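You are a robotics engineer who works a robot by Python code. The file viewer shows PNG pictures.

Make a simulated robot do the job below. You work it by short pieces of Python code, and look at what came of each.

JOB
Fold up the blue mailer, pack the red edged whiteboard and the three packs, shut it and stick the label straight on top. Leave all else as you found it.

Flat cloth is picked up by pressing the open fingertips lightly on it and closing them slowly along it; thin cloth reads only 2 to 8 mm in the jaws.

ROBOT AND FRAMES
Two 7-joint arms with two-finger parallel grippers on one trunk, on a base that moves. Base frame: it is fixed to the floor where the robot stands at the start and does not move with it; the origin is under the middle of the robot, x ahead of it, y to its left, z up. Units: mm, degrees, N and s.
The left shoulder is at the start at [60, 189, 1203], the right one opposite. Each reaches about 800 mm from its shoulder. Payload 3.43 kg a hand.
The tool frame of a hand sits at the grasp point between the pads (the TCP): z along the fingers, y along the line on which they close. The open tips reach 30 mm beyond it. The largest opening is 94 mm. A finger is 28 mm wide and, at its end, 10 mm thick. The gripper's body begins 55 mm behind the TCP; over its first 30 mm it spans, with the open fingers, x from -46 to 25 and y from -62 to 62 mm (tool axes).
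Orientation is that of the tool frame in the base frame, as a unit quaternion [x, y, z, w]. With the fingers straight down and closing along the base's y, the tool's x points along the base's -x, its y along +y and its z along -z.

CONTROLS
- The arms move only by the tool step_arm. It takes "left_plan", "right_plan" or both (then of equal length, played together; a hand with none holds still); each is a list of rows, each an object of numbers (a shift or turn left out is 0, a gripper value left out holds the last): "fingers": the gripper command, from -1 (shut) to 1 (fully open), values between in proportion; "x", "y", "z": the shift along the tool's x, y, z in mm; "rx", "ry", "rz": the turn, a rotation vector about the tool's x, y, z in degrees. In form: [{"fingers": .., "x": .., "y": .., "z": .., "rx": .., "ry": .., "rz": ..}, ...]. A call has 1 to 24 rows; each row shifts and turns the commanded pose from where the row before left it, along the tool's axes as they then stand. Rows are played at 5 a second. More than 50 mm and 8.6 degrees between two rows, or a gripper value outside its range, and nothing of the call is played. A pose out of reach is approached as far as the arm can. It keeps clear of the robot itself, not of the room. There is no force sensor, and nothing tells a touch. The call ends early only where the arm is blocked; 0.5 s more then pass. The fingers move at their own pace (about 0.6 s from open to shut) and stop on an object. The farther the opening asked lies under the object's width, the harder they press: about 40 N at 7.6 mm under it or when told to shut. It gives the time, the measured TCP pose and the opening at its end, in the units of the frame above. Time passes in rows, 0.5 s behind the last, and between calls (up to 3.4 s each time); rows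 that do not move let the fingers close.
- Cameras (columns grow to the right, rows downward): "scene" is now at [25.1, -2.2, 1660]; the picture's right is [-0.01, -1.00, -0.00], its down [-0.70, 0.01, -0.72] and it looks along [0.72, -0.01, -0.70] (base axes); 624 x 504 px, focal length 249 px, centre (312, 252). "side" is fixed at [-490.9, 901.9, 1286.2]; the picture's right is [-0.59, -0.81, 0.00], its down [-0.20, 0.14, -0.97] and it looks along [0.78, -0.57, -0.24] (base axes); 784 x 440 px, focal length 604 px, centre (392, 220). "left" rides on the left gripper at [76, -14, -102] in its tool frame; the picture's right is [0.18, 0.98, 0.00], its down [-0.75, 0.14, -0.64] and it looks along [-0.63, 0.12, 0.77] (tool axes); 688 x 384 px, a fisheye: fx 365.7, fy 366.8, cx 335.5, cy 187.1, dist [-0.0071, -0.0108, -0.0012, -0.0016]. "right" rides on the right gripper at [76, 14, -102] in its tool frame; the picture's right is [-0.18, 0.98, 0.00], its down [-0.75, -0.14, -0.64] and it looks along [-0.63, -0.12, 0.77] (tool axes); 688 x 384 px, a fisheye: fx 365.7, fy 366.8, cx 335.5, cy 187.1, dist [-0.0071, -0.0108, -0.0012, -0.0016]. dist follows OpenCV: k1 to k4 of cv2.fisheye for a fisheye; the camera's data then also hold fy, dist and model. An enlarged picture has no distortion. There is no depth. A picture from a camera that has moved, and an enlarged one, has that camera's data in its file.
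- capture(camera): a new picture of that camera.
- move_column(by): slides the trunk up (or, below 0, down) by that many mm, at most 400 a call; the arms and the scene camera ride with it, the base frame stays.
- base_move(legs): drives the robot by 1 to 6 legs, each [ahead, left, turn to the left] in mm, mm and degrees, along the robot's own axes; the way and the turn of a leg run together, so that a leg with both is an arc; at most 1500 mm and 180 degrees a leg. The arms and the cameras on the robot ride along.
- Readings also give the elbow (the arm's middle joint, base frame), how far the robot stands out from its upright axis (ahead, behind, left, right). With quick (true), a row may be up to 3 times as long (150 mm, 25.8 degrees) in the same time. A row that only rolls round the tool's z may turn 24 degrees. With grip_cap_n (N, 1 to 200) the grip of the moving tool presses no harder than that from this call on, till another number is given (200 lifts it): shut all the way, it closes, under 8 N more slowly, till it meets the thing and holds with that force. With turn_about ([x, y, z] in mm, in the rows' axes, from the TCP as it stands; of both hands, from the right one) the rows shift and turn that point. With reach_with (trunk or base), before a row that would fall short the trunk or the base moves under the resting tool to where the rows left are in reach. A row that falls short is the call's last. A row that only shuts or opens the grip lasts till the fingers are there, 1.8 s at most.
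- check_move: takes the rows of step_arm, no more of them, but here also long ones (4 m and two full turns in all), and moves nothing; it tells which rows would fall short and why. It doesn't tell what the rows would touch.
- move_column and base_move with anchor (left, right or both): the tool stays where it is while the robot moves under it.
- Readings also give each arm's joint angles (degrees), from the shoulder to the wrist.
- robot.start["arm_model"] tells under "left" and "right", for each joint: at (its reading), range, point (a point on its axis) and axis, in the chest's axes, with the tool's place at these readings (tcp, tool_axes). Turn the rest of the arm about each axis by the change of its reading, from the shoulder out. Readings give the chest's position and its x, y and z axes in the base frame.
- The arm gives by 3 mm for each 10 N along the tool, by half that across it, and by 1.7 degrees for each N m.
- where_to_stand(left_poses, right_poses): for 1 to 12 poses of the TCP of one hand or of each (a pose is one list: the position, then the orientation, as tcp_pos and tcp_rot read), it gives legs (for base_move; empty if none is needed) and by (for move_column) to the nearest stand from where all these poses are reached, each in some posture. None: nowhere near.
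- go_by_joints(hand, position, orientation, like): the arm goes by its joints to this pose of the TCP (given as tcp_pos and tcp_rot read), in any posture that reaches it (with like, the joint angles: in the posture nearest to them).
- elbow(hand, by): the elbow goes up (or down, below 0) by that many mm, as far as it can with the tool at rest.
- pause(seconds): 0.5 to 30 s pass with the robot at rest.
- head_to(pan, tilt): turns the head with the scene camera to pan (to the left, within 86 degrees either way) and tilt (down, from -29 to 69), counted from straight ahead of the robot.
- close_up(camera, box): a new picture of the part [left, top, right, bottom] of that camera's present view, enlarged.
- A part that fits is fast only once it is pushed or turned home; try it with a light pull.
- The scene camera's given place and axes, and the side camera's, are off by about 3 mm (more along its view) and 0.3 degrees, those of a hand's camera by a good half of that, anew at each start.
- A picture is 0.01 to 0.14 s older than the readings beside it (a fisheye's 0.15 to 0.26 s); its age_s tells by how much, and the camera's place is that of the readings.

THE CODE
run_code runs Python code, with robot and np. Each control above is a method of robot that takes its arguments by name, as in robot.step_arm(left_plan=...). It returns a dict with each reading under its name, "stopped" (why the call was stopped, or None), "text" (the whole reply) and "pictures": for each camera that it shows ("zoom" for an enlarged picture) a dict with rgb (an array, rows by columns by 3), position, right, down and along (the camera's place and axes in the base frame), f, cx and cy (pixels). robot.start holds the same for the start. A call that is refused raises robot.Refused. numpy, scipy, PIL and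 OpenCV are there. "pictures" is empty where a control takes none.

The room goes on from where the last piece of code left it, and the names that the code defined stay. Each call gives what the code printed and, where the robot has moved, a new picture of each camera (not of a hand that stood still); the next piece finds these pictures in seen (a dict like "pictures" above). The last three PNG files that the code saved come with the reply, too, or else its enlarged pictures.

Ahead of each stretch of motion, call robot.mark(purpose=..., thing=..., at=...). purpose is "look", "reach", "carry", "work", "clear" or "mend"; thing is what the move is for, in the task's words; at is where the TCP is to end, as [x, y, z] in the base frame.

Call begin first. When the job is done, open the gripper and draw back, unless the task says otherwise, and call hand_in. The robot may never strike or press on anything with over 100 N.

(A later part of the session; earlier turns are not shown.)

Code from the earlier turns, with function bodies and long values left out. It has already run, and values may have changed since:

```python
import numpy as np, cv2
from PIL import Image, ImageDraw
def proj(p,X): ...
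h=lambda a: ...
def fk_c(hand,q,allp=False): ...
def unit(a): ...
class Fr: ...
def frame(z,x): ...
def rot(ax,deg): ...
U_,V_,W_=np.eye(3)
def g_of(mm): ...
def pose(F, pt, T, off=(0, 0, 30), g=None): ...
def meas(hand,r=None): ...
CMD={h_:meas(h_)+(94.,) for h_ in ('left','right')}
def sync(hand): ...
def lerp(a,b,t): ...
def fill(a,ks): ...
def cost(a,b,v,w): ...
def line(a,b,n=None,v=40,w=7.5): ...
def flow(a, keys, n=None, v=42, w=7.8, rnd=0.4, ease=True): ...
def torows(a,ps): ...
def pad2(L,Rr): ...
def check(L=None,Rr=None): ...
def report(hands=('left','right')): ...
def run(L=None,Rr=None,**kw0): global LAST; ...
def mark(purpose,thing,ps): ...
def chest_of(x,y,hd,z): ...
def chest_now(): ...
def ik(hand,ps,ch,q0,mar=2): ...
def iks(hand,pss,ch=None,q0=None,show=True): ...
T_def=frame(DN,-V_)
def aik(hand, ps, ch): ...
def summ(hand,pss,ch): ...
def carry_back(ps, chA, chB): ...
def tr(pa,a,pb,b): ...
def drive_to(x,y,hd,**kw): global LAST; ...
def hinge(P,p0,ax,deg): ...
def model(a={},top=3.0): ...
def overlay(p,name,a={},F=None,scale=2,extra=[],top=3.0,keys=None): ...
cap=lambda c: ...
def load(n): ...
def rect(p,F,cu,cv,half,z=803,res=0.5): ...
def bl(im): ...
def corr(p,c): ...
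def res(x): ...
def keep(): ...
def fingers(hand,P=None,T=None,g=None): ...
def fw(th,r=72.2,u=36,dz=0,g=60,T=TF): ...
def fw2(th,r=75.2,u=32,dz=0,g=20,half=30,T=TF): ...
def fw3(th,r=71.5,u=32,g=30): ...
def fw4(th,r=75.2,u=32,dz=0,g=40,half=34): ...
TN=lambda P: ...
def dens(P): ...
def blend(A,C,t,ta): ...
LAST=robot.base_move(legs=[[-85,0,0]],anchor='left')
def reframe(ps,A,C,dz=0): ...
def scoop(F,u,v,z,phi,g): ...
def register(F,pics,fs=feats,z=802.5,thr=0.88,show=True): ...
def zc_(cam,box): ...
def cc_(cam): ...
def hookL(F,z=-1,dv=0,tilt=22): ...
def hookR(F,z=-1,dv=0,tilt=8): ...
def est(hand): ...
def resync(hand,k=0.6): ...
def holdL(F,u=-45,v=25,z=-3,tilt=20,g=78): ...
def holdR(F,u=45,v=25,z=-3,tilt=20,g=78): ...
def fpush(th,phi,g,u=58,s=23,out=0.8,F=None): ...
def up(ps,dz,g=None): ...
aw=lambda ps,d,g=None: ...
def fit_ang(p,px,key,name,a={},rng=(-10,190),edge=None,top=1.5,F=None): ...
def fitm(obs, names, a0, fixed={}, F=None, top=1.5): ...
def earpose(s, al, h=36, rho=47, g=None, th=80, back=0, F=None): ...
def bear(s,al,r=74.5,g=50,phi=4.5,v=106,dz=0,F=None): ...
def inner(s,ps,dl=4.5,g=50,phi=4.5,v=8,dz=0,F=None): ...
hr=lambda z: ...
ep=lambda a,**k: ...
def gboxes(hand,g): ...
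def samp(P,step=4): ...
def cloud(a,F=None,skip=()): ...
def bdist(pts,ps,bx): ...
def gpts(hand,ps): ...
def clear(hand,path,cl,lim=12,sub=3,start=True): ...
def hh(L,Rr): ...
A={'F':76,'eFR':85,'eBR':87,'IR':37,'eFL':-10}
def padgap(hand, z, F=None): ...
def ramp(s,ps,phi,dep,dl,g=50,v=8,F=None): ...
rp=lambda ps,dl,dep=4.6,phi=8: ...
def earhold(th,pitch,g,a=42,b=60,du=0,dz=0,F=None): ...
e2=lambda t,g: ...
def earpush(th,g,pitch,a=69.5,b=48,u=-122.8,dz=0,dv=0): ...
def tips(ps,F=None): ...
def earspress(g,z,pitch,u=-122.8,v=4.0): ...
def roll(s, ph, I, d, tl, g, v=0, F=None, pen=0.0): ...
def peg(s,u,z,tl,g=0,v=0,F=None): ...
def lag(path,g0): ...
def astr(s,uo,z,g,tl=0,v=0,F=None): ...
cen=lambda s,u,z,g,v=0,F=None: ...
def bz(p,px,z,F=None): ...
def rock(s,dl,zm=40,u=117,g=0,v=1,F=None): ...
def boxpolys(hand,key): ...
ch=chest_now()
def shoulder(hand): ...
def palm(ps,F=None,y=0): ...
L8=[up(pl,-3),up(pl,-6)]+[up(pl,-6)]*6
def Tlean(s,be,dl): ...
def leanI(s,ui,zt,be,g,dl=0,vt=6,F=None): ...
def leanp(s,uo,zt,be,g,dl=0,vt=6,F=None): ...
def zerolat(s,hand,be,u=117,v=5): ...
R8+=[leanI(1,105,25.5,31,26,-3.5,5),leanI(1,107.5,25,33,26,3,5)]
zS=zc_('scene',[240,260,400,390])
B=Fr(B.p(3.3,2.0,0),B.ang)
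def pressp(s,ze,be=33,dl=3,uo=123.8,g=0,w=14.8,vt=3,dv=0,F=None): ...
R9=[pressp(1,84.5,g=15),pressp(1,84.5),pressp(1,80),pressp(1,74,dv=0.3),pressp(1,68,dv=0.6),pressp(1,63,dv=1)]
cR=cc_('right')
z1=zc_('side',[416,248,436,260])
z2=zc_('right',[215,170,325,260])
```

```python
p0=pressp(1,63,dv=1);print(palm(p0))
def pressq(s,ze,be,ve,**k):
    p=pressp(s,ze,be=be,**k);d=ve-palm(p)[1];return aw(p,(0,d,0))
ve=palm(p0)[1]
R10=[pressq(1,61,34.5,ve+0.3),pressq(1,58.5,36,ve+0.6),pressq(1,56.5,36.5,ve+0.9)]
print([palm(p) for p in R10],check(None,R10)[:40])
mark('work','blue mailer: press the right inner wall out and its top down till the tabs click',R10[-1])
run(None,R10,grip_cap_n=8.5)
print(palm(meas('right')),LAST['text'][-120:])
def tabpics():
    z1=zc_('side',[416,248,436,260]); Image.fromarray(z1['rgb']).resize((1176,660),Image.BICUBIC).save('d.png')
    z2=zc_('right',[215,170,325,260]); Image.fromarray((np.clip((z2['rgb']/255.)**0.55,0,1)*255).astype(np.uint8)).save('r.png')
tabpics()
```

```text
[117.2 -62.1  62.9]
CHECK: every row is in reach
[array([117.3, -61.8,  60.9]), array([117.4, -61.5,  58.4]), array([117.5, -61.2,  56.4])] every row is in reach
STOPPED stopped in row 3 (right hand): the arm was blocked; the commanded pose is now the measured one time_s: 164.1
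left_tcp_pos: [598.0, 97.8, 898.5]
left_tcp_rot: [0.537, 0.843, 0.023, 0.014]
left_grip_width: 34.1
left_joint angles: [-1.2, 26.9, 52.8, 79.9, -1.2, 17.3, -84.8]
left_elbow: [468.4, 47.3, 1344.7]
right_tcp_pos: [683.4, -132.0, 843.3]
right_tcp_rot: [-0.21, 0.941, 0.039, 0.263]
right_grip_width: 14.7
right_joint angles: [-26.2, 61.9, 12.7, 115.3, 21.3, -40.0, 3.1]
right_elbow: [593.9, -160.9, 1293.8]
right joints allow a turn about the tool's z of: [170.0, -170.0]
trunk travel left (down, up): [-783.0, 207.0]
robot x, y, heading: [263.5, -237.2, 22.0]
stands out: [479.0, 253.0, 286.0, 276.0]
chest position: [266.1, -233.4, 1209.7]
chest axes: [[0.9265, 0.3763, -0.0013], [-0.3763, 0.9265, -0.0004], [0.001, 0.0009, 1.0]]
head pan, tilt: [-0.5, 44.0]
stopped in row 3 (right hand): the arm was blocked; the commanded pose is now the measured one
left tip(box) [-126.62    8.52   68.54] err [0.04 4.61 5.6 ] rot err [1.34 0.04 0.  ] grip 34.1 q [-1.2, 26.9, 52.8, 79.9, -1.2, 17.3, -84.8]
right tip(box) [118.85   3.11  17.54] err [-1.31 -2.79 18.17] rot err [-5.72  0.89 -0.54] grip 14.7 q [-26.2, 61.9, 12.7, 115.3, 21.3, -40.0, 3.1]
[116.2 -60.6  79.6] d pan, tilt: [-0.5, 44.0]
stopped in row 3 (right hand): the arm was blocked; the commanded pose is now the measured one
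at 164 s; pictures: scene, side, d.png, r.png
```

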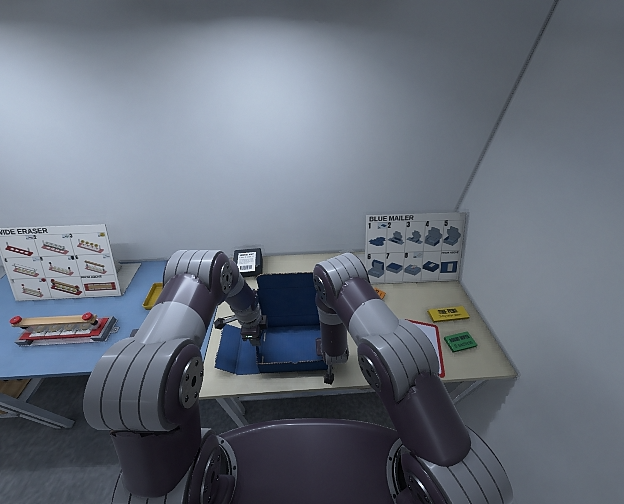

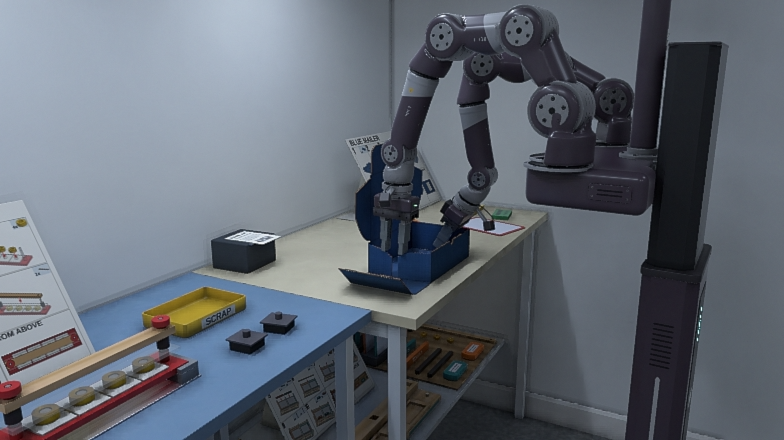

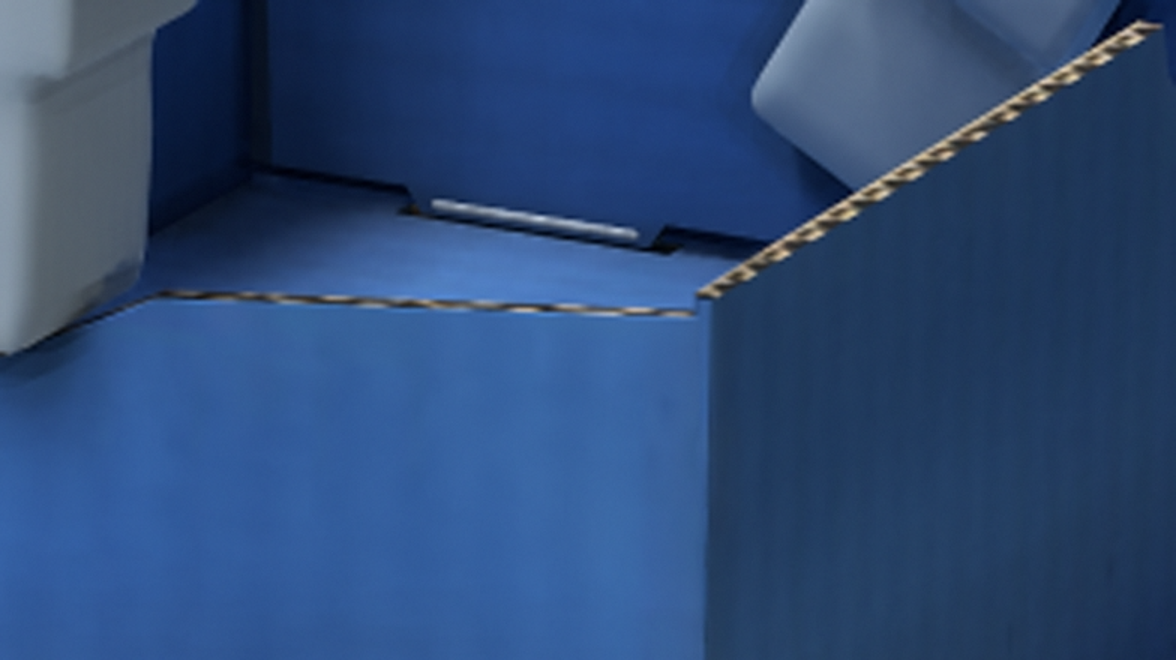

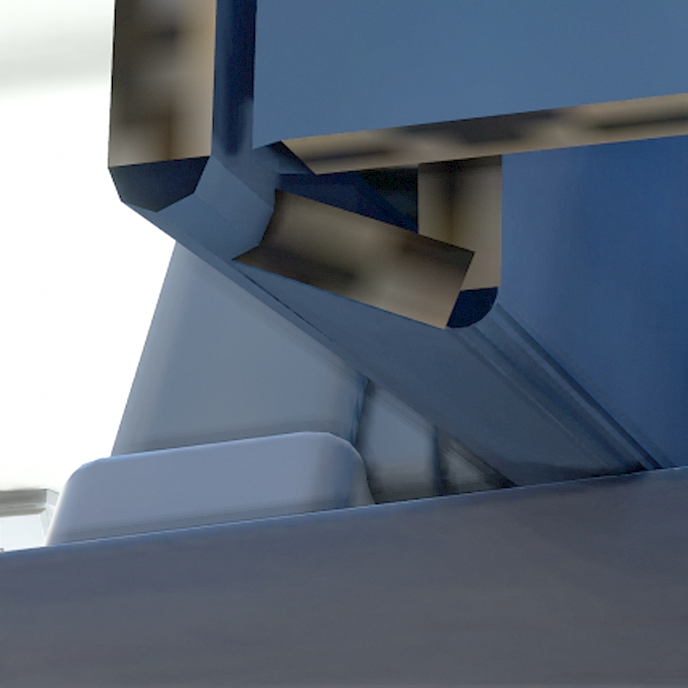

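```python
sync('left');sync('right')
p=CMD['right'];R11=[up(p,1.5,28),up(p,2.5,28)]
mark('work','blue mailer: let go of the right inner wall to check that the tabs hold',R11[-1])
run(None,R11,grip_cap_n=200)
tabpics()
zS=zc_('scene',[240,260,400,390]);overlay(zS,'s.png',A,top=1.5)
```

```text
left tip(box) [-126.37    8.31   68.64] err [ 0.27 -0.13  0.1 ] rot err [-0.16  0.03  0.  ] grip 34.2 q [-1.3, 27.1, 52.8, 79.8, -1.2, 17.3, -84.8]
right tip(box) [119.3    3.92  20.09] err [ 0.3   0.41 -0.2 ] rot err [ 0.9  -0.31 -0.02] grip 27.7 q [-26.5, 62.1, 13.0, 115.3, 22.0, -41.3, 2.7]
t 164.8 chest [264.7, -233.2, 1211.3]
at 165 s; pictures: scene, right, side, d.png, r.png, s.png
```

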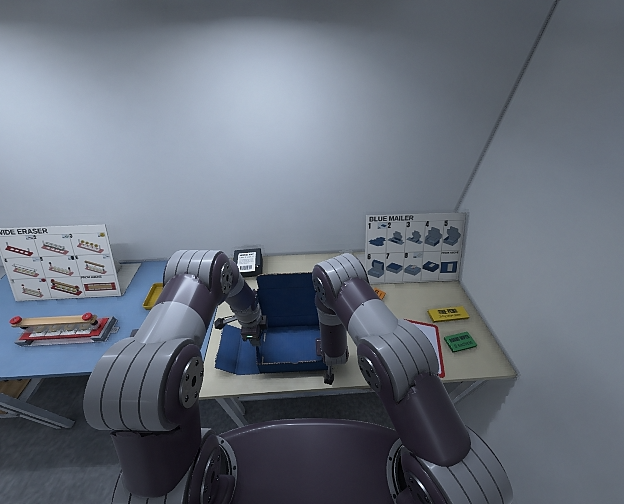

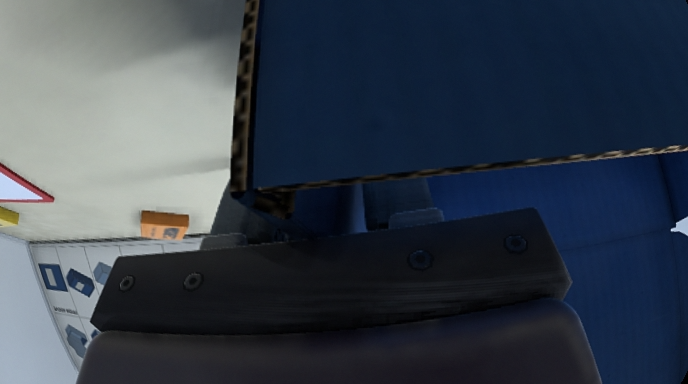

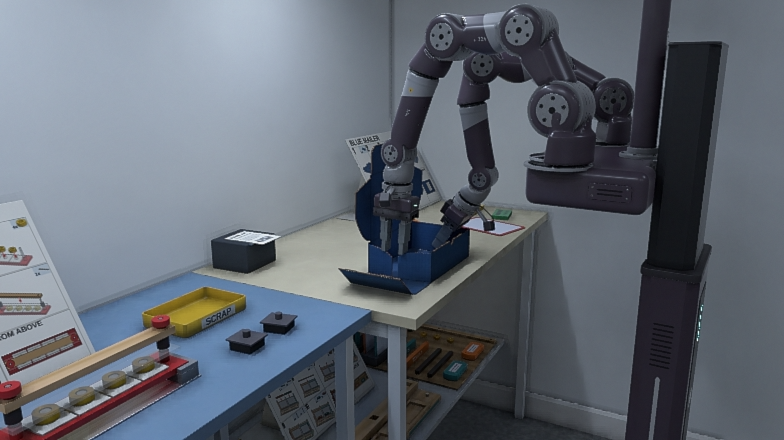

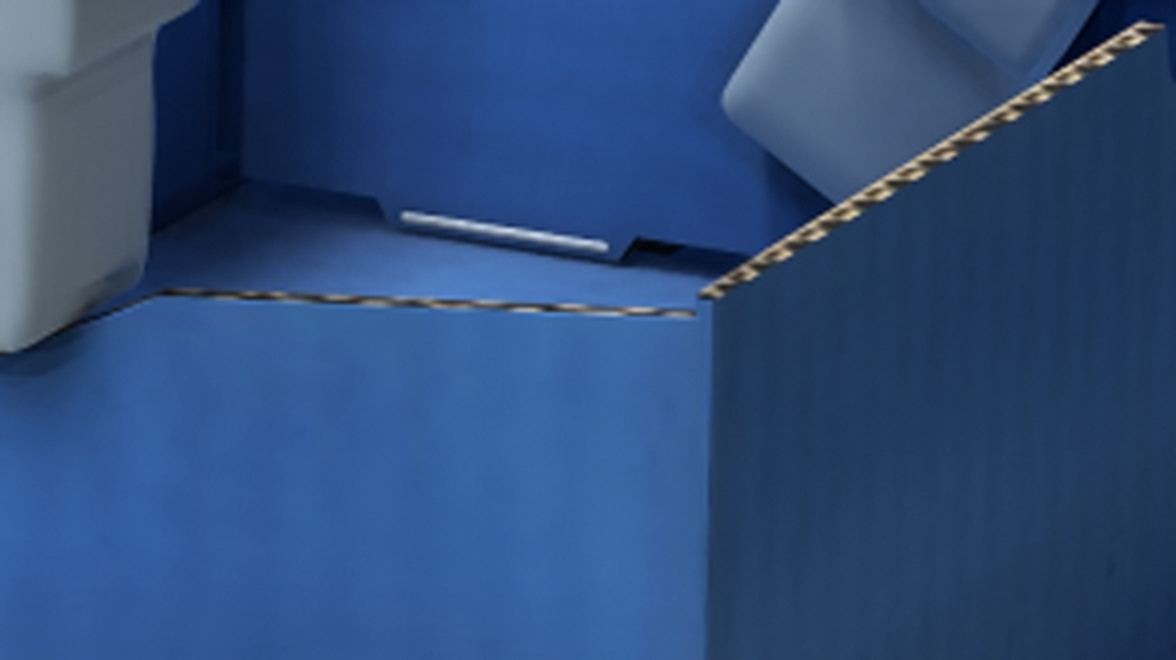

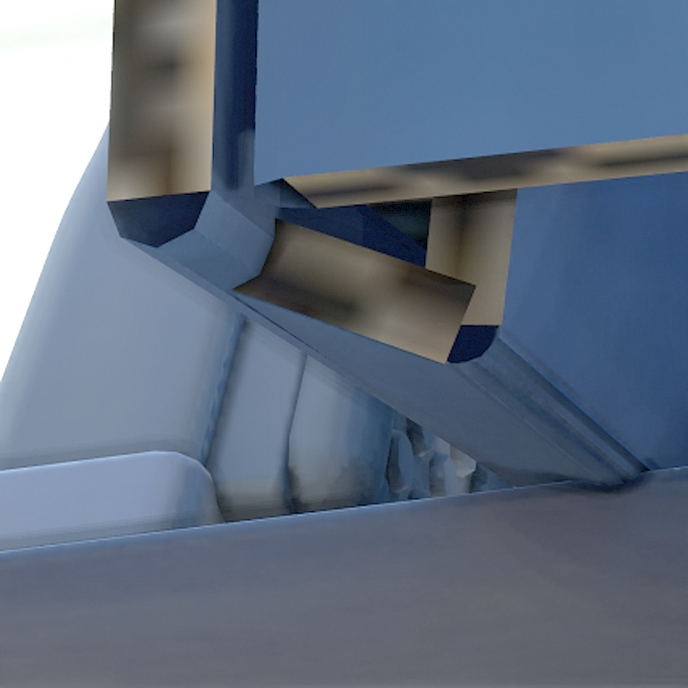

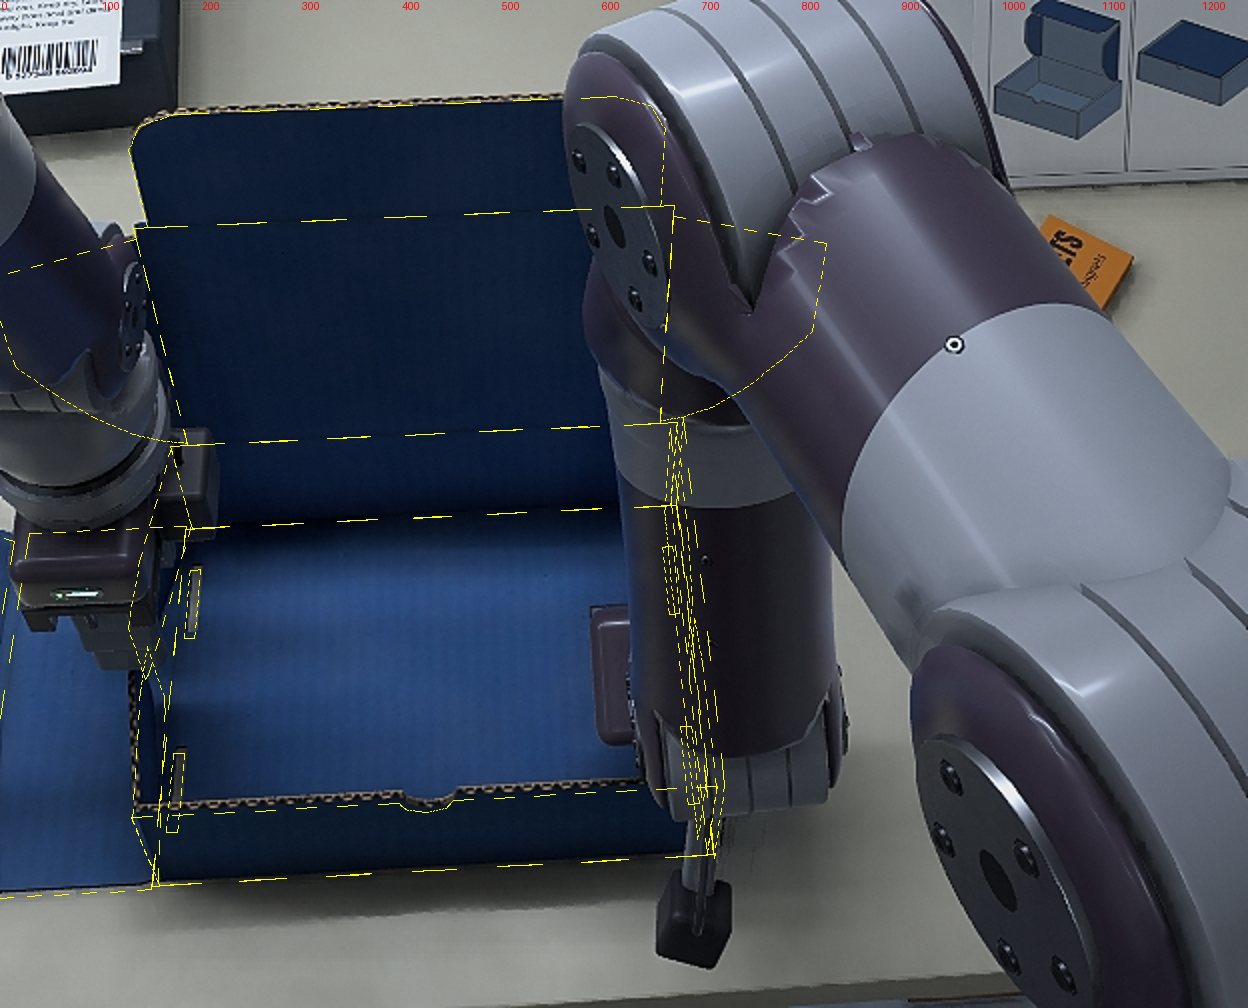

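```python
pS=cc_('scene');q=proj(pS,B.p(-114,44,3))[0];print(q)
z3=zc_('scene',[q[0]-8,q[1]-8,q[0]+8,q[1]+8]); overlay(z3,'s.png',A,top=3,keys=['slotLa','base'])
pR=cc_('right');Image.fromarray((np.clip((pR['rgb']/255.)**0.6,0,1)*255).astype(np.uint8)).resize((1376,768),Image.BICUBIC).save('r.png')
print(z3['f'])
```

```text
[264.29 337.75]
3988.4
at 165 s; pictures: s.png, r.png
```

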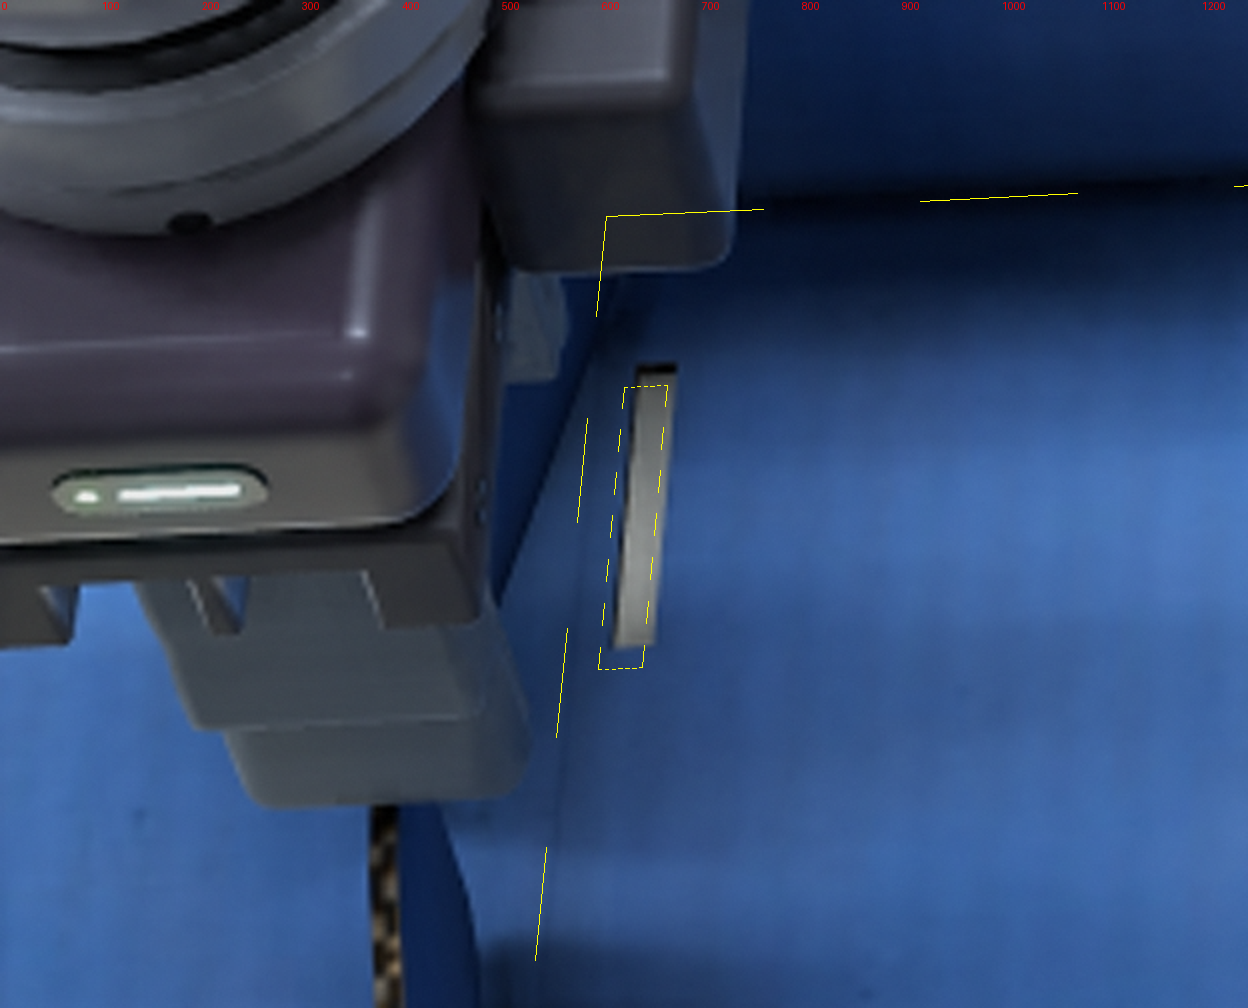

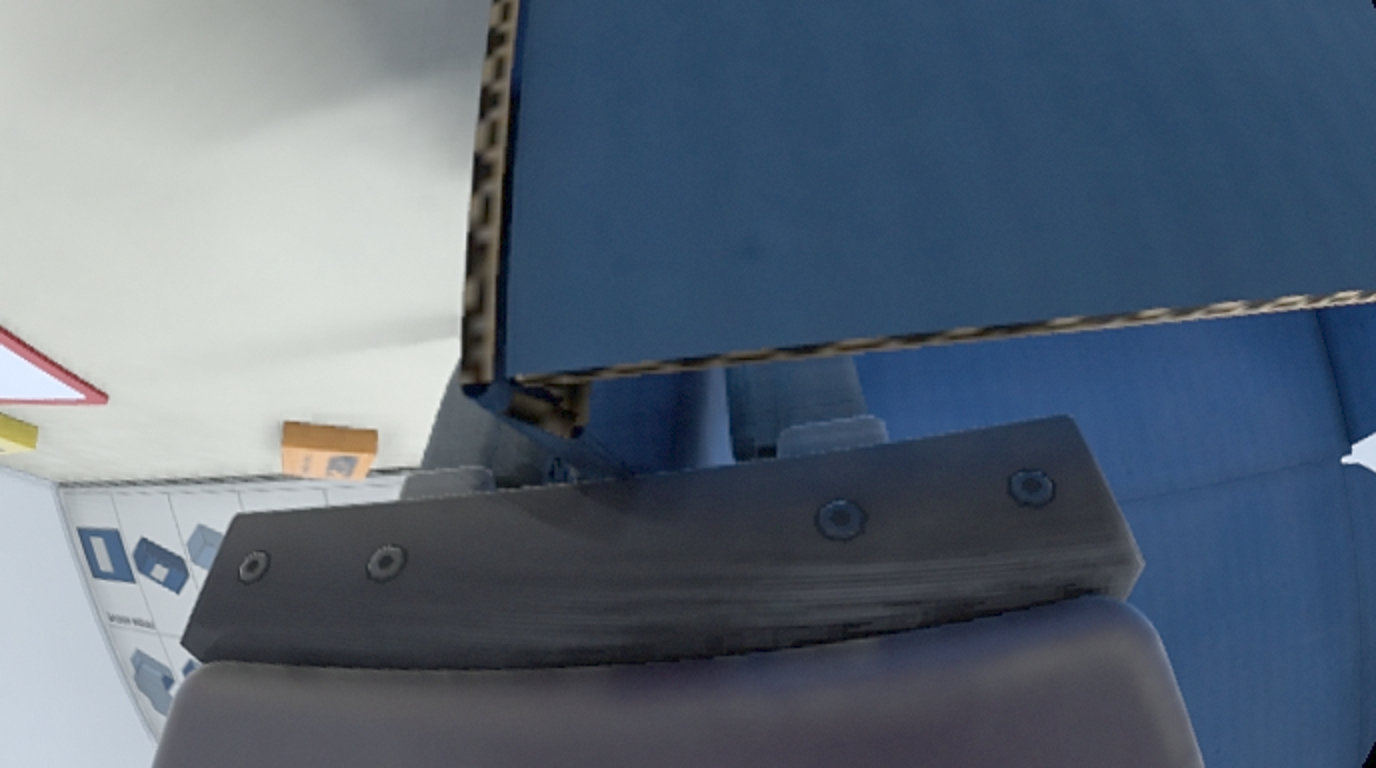

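```python
B=Fr(B.p(0.8,2.2,0),B.ang-0.1)
def tiltp(s,ze,be,dl,ve,ui=112.5,g=None,F=None):
    # palm edge passes over (113.3,ze) at v=ve; inner pad's lowest tip corner at u=ui; returns pose and pinch width
    F=F or B;b,d=np.radians(be),np.radians(dl);o=np.array([s*np.cos(d),0,np.sin(d)]);a=np.array([-s*np.sin(d),0,np.cos(d)])
    Lb=86*np.cos(b)-10*np.sin(b);y0=(113.3-ui+Lb*np.sin(d))/np.cos(d);C=np.array([s*113.3,ve,ze])
    w=y0+(np.array([s*122,ve,77.5])-C)@o+1.8;gg=w if g is None else g
    return pose(F,C+(gg/2-y0)*o,Tlean(s,be,dl),off=(23,0,-56),g=gg),w
def setg(p,g): return (p[0],p[1],g)
print(tips(CMD['right']),palm(CMD['right']))
st=[(83.5,32,5,-62,107,34),(84.5,34.5,10,-60,107.5,40),(84.5,37.5,16,-56.5,108,44),(84.5,40.5,21.5,-53,109,44),(84,43,25.5,-50,110,44),(84,44,27,-49,111,44)]
R12=[tiltp(1,*x)[0] for x in st]
for x,p in zip(st,R12): print(tips(p),palm(p),round(tiltp(1,*x)[1],1))
pf,w=tiltp(1,84,44,27,-49);print(w,tips(pf))
pd_=tiltp(1,76,42,27,-49)[0]
pl=CMD['left'];L12=[up(pl,-4),up(pl,-8)]+[up(pl,-9)]*4
print(check(L12+[L12[-1]],R12+[aw(pf,(0,3,-22))])[:300]);summ('right',R12[::2]+[pf],chest_now())
cl=cloud(dict(A,F=90),skip=('base','SR','IR','eFR','eBR'))
clear('right',R12+[pd_],cl,lim=25);hh(L12,R12)
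```

```text
[array([104.1,   1.2,  19.5]), array([132. ,   1.1,  20.6])] [115.5 -62.6  82.1]
[array([106.4,   3.1,  21.9]), array([140.3,   3.1,  24.9])] [118.  -62.   83.9] 22.2
[array([106.2,   7.7,  24.5]), array([145.6,   7.7,  31.5])] [115.9 -60.   85. ] 26.5
[array([105.8,  14.1,  25.9]), array([148.1,  14.1,  38.1])] [112.  -56.5  84.1] 31.6
[array([105.9,  20.3,  27.4]), array([146.8,  20.3,  43.5])] [107.9 -53.   82.4] 35.2
[array([106.2,  25.5,  28.3]), array([145.9,  25.5,  47.2])] [105.7 -50.   80.4] 37.3
[array([106.9,  27.3,  29.2]), array([146.1,  27.3,  49.2])] [105.7 -49.   80.1] 37.2
35.480104736890766 [array([108.4,  27.3,  30. ]), array([140. ,  27.3,  46.1])]
CHECK: every row is in reach
every row is in reach
  right (14, array([-27.,  18.,  94.,  52.,  54., -20., -34.]), array([-27.,  63.,  10., 116.,  25., -41.,  -1.]))
  right (14, array([-32.,  22.,  92.,  50.,  69., -32., -49.]), array([-32.,  71.,   0., 119.,  42., -47., -15.]))
  right (15, array([ -37.,   29.,   90.,   45., -106.,   42.,  124.]), array([-37.,  68.,  13., 108.,  54., -53., -26.]))
  right (16, array([ -38.,   30.,   90.,   44., -106.,   44.,  124.]), array([-38.,  69.,  11., 108.,  55., -54., -28.]))
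right near: {('body', 'F'): (0.3, 6), ('cam', 'F'): (17.1, 5), ('wrist', 'F'): (4.0, 6), ('brk', 'F'): (17.1, 6)}
hand-hand min 103 at 5
at 165 s; pictures: scene, side
```

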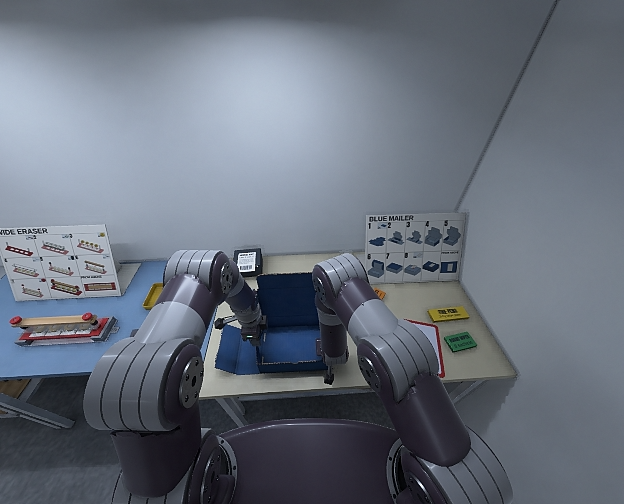

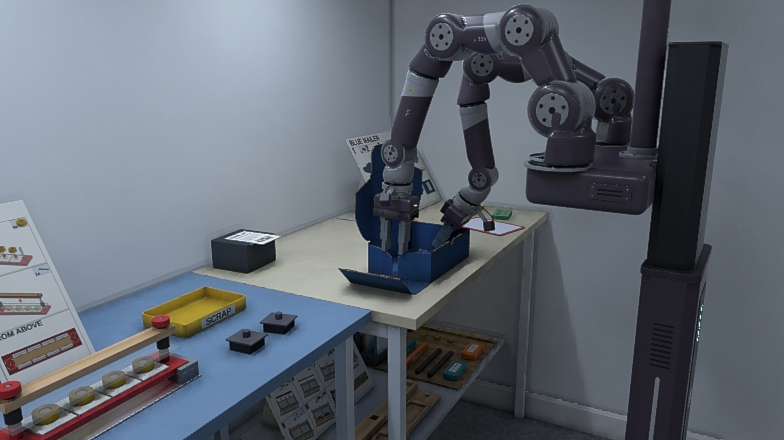

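```python
st=[(83.5,32,5,-61.5,107,34),(84.5,34.5,10,-58.5,107.5,40),(84.5,37.5,16,-54,108,44),(84.5,40.5,21.5,-49.5,109,44),(84,43,25.5,-45.5,110,44),(84,44,27,-44,111,44)]
R12=[tiltp(1,*x)[0] for x in st]
clear('right',R12+[tiltp(1,76,42,27,-44)[0]],cl,lim=25)
mark('work','blue mailer: tilt the gripper body onto the top of the right inner wall',R12[-1])
run(L12,R12)
z1=zc_('side',[405,205,490,270]); overlay(z1,'d.png',A,top=1.5,keys=['F','SR'])
cR=cc_('right');overlay(cR,'r.png',A,top=1.5,keys=['SR','F'])
zS=zc_('scene',[240,260,400,390]);overlay(zS,'s.png',A,top=1.5)
```

```text
right near: {('body', 'F'): (4.2, 6), ('cam', 'F'): (12.1, 5), ('wrist', 'F'): (0.9, 6), ('brk', 'F'): (13.9, 6)}
left tip(box) [-128.4     4.5    66.87] err [-0.92 -2.    7.3 ] rot err [0.77 0.08 0.1 ] grip 33.6 q [-1.3, 27.4, 53.1, 79.6, -2.0, 16.2, -83.8]
right tip(box) [126.14  32.    38.56] err [-0.44 -0.86 -1.36] rot err [ 1.71 -0.34  0.1 ] grip 43.9 q [-37.9, 70.2, 10.2, 108.0, 54.9, -56.3, -27.0]
t 166.5 chest [263.8, -236.0, 1211.3]
at 166 s; pictures: scene, right, side, d.png, r.png, s.png
```

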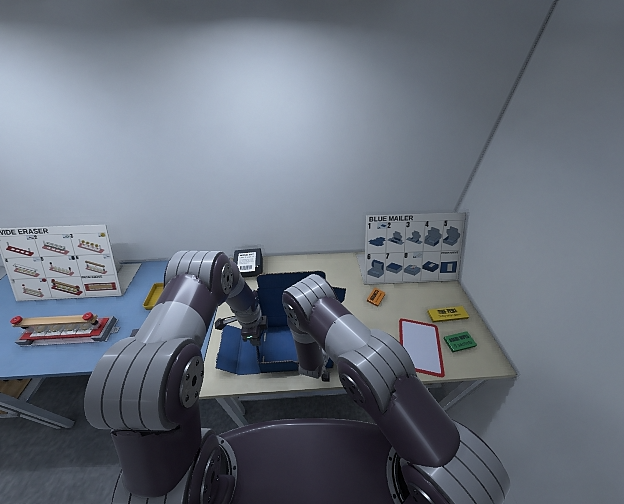

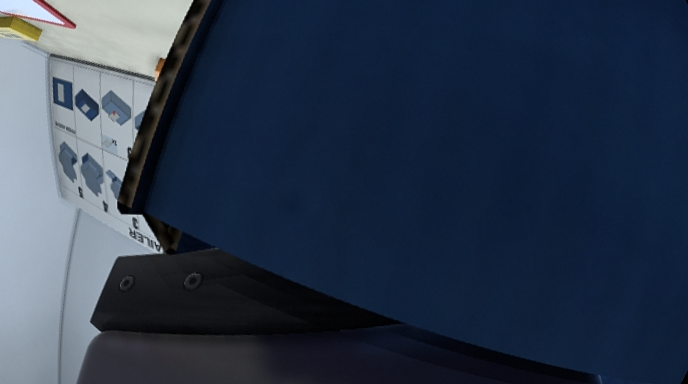

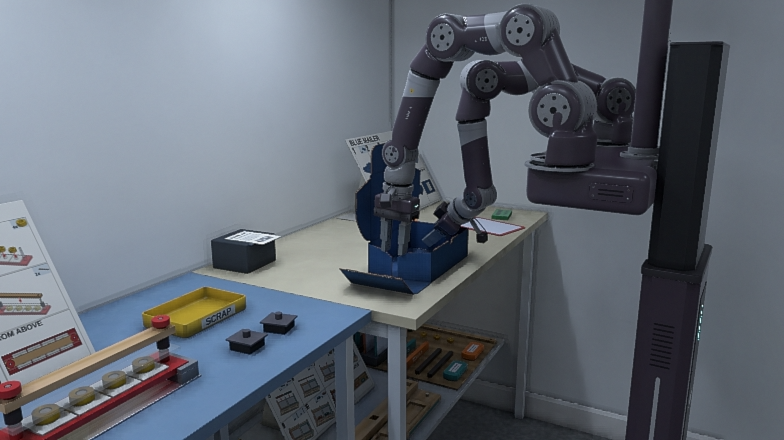

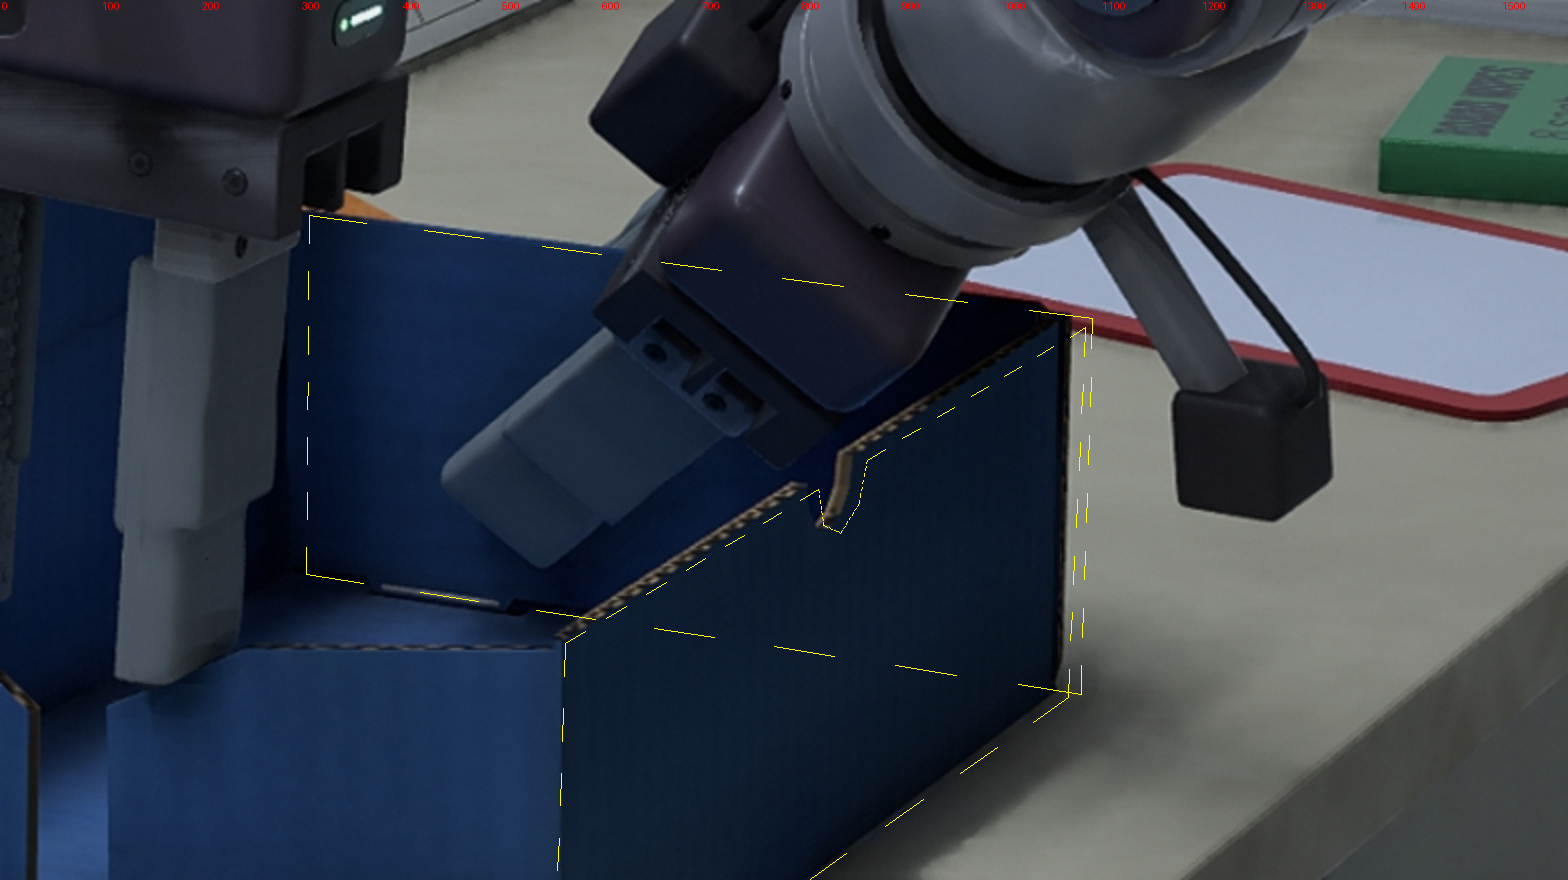

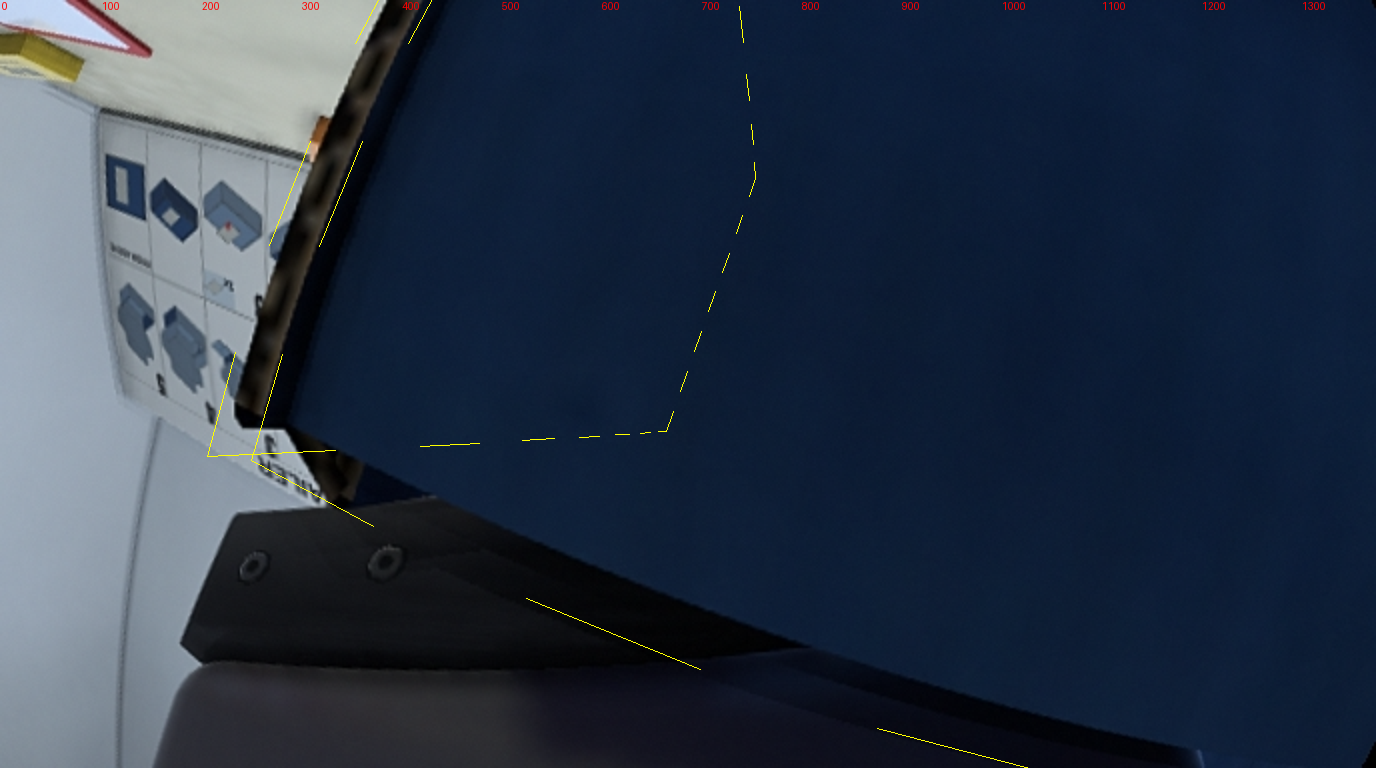

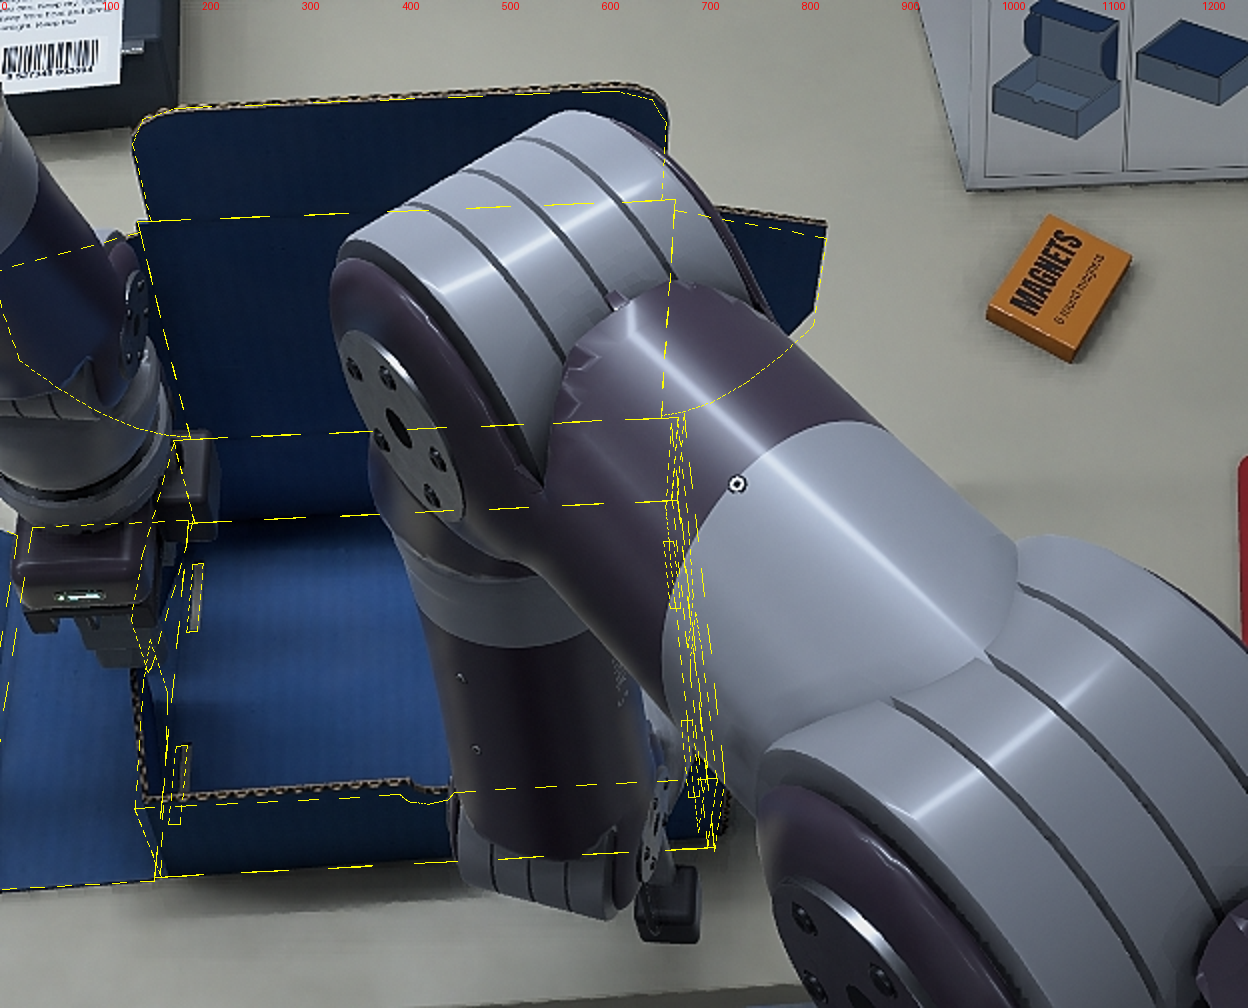

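```python
Bn=Fr(B.p(2.3,2.4,0),B.ang+1.05);A.update(F=91.3)
overlay(z1,'d.png',A,F=Bn,top=1.5,keys=['F','SR','slotRa']);overlay(zS,'s.png',A,F=Bn,top=1.5)
P,T=meas('right');pm=(P,T,44);print(tips(pm,Bn),palm(pm,Bn),palm(pm,Bn,-8))
top=Bn.p(np.array([[u,-81.8+dv,76.5] for u in np.arange(0,120,2.) for dv in (1.5,-1.5)]))
def fclear(P,T):
    q=(top-P)@T
    def rb(q,c,h,r): d=np.abs(q-c)-(np.array(h)-r);return (np.linalg.norm(np.maximum(d,0),axis=1)+np.minimum(d.max(1),0)-r).min()
    cyl=np.stack([np.hypot(q[:,0],q[:,1])-40,np.abs(q[:,2]+140)-35],1)
    return round(rb(q,(0,0,-65),(23,48,9),0.5),1),round(rb(q,(0,0,-89),(25,52,16),5),1),round((np.linalg.norm(np.maximum(cyl,0),axis=1)+np.minimum(cyl.max(1),0)).min(),1)
print(fclear(P,T),fclear(P-np.array([0,0,5.]),T))
```

```text
[array([104.8,  28. ,  28.5]), array([143.9,  26.7,  48.7])] [102.  -49.8  77. ] [109.1 -50.   80.7]
(np.float64(18.7), np.float64(2.9), np.float64(15.0)) (np.float64(18.4), np.float64(-0.8), np.float64(10.2))
at 166 s; pictures: d.png, s.png
```

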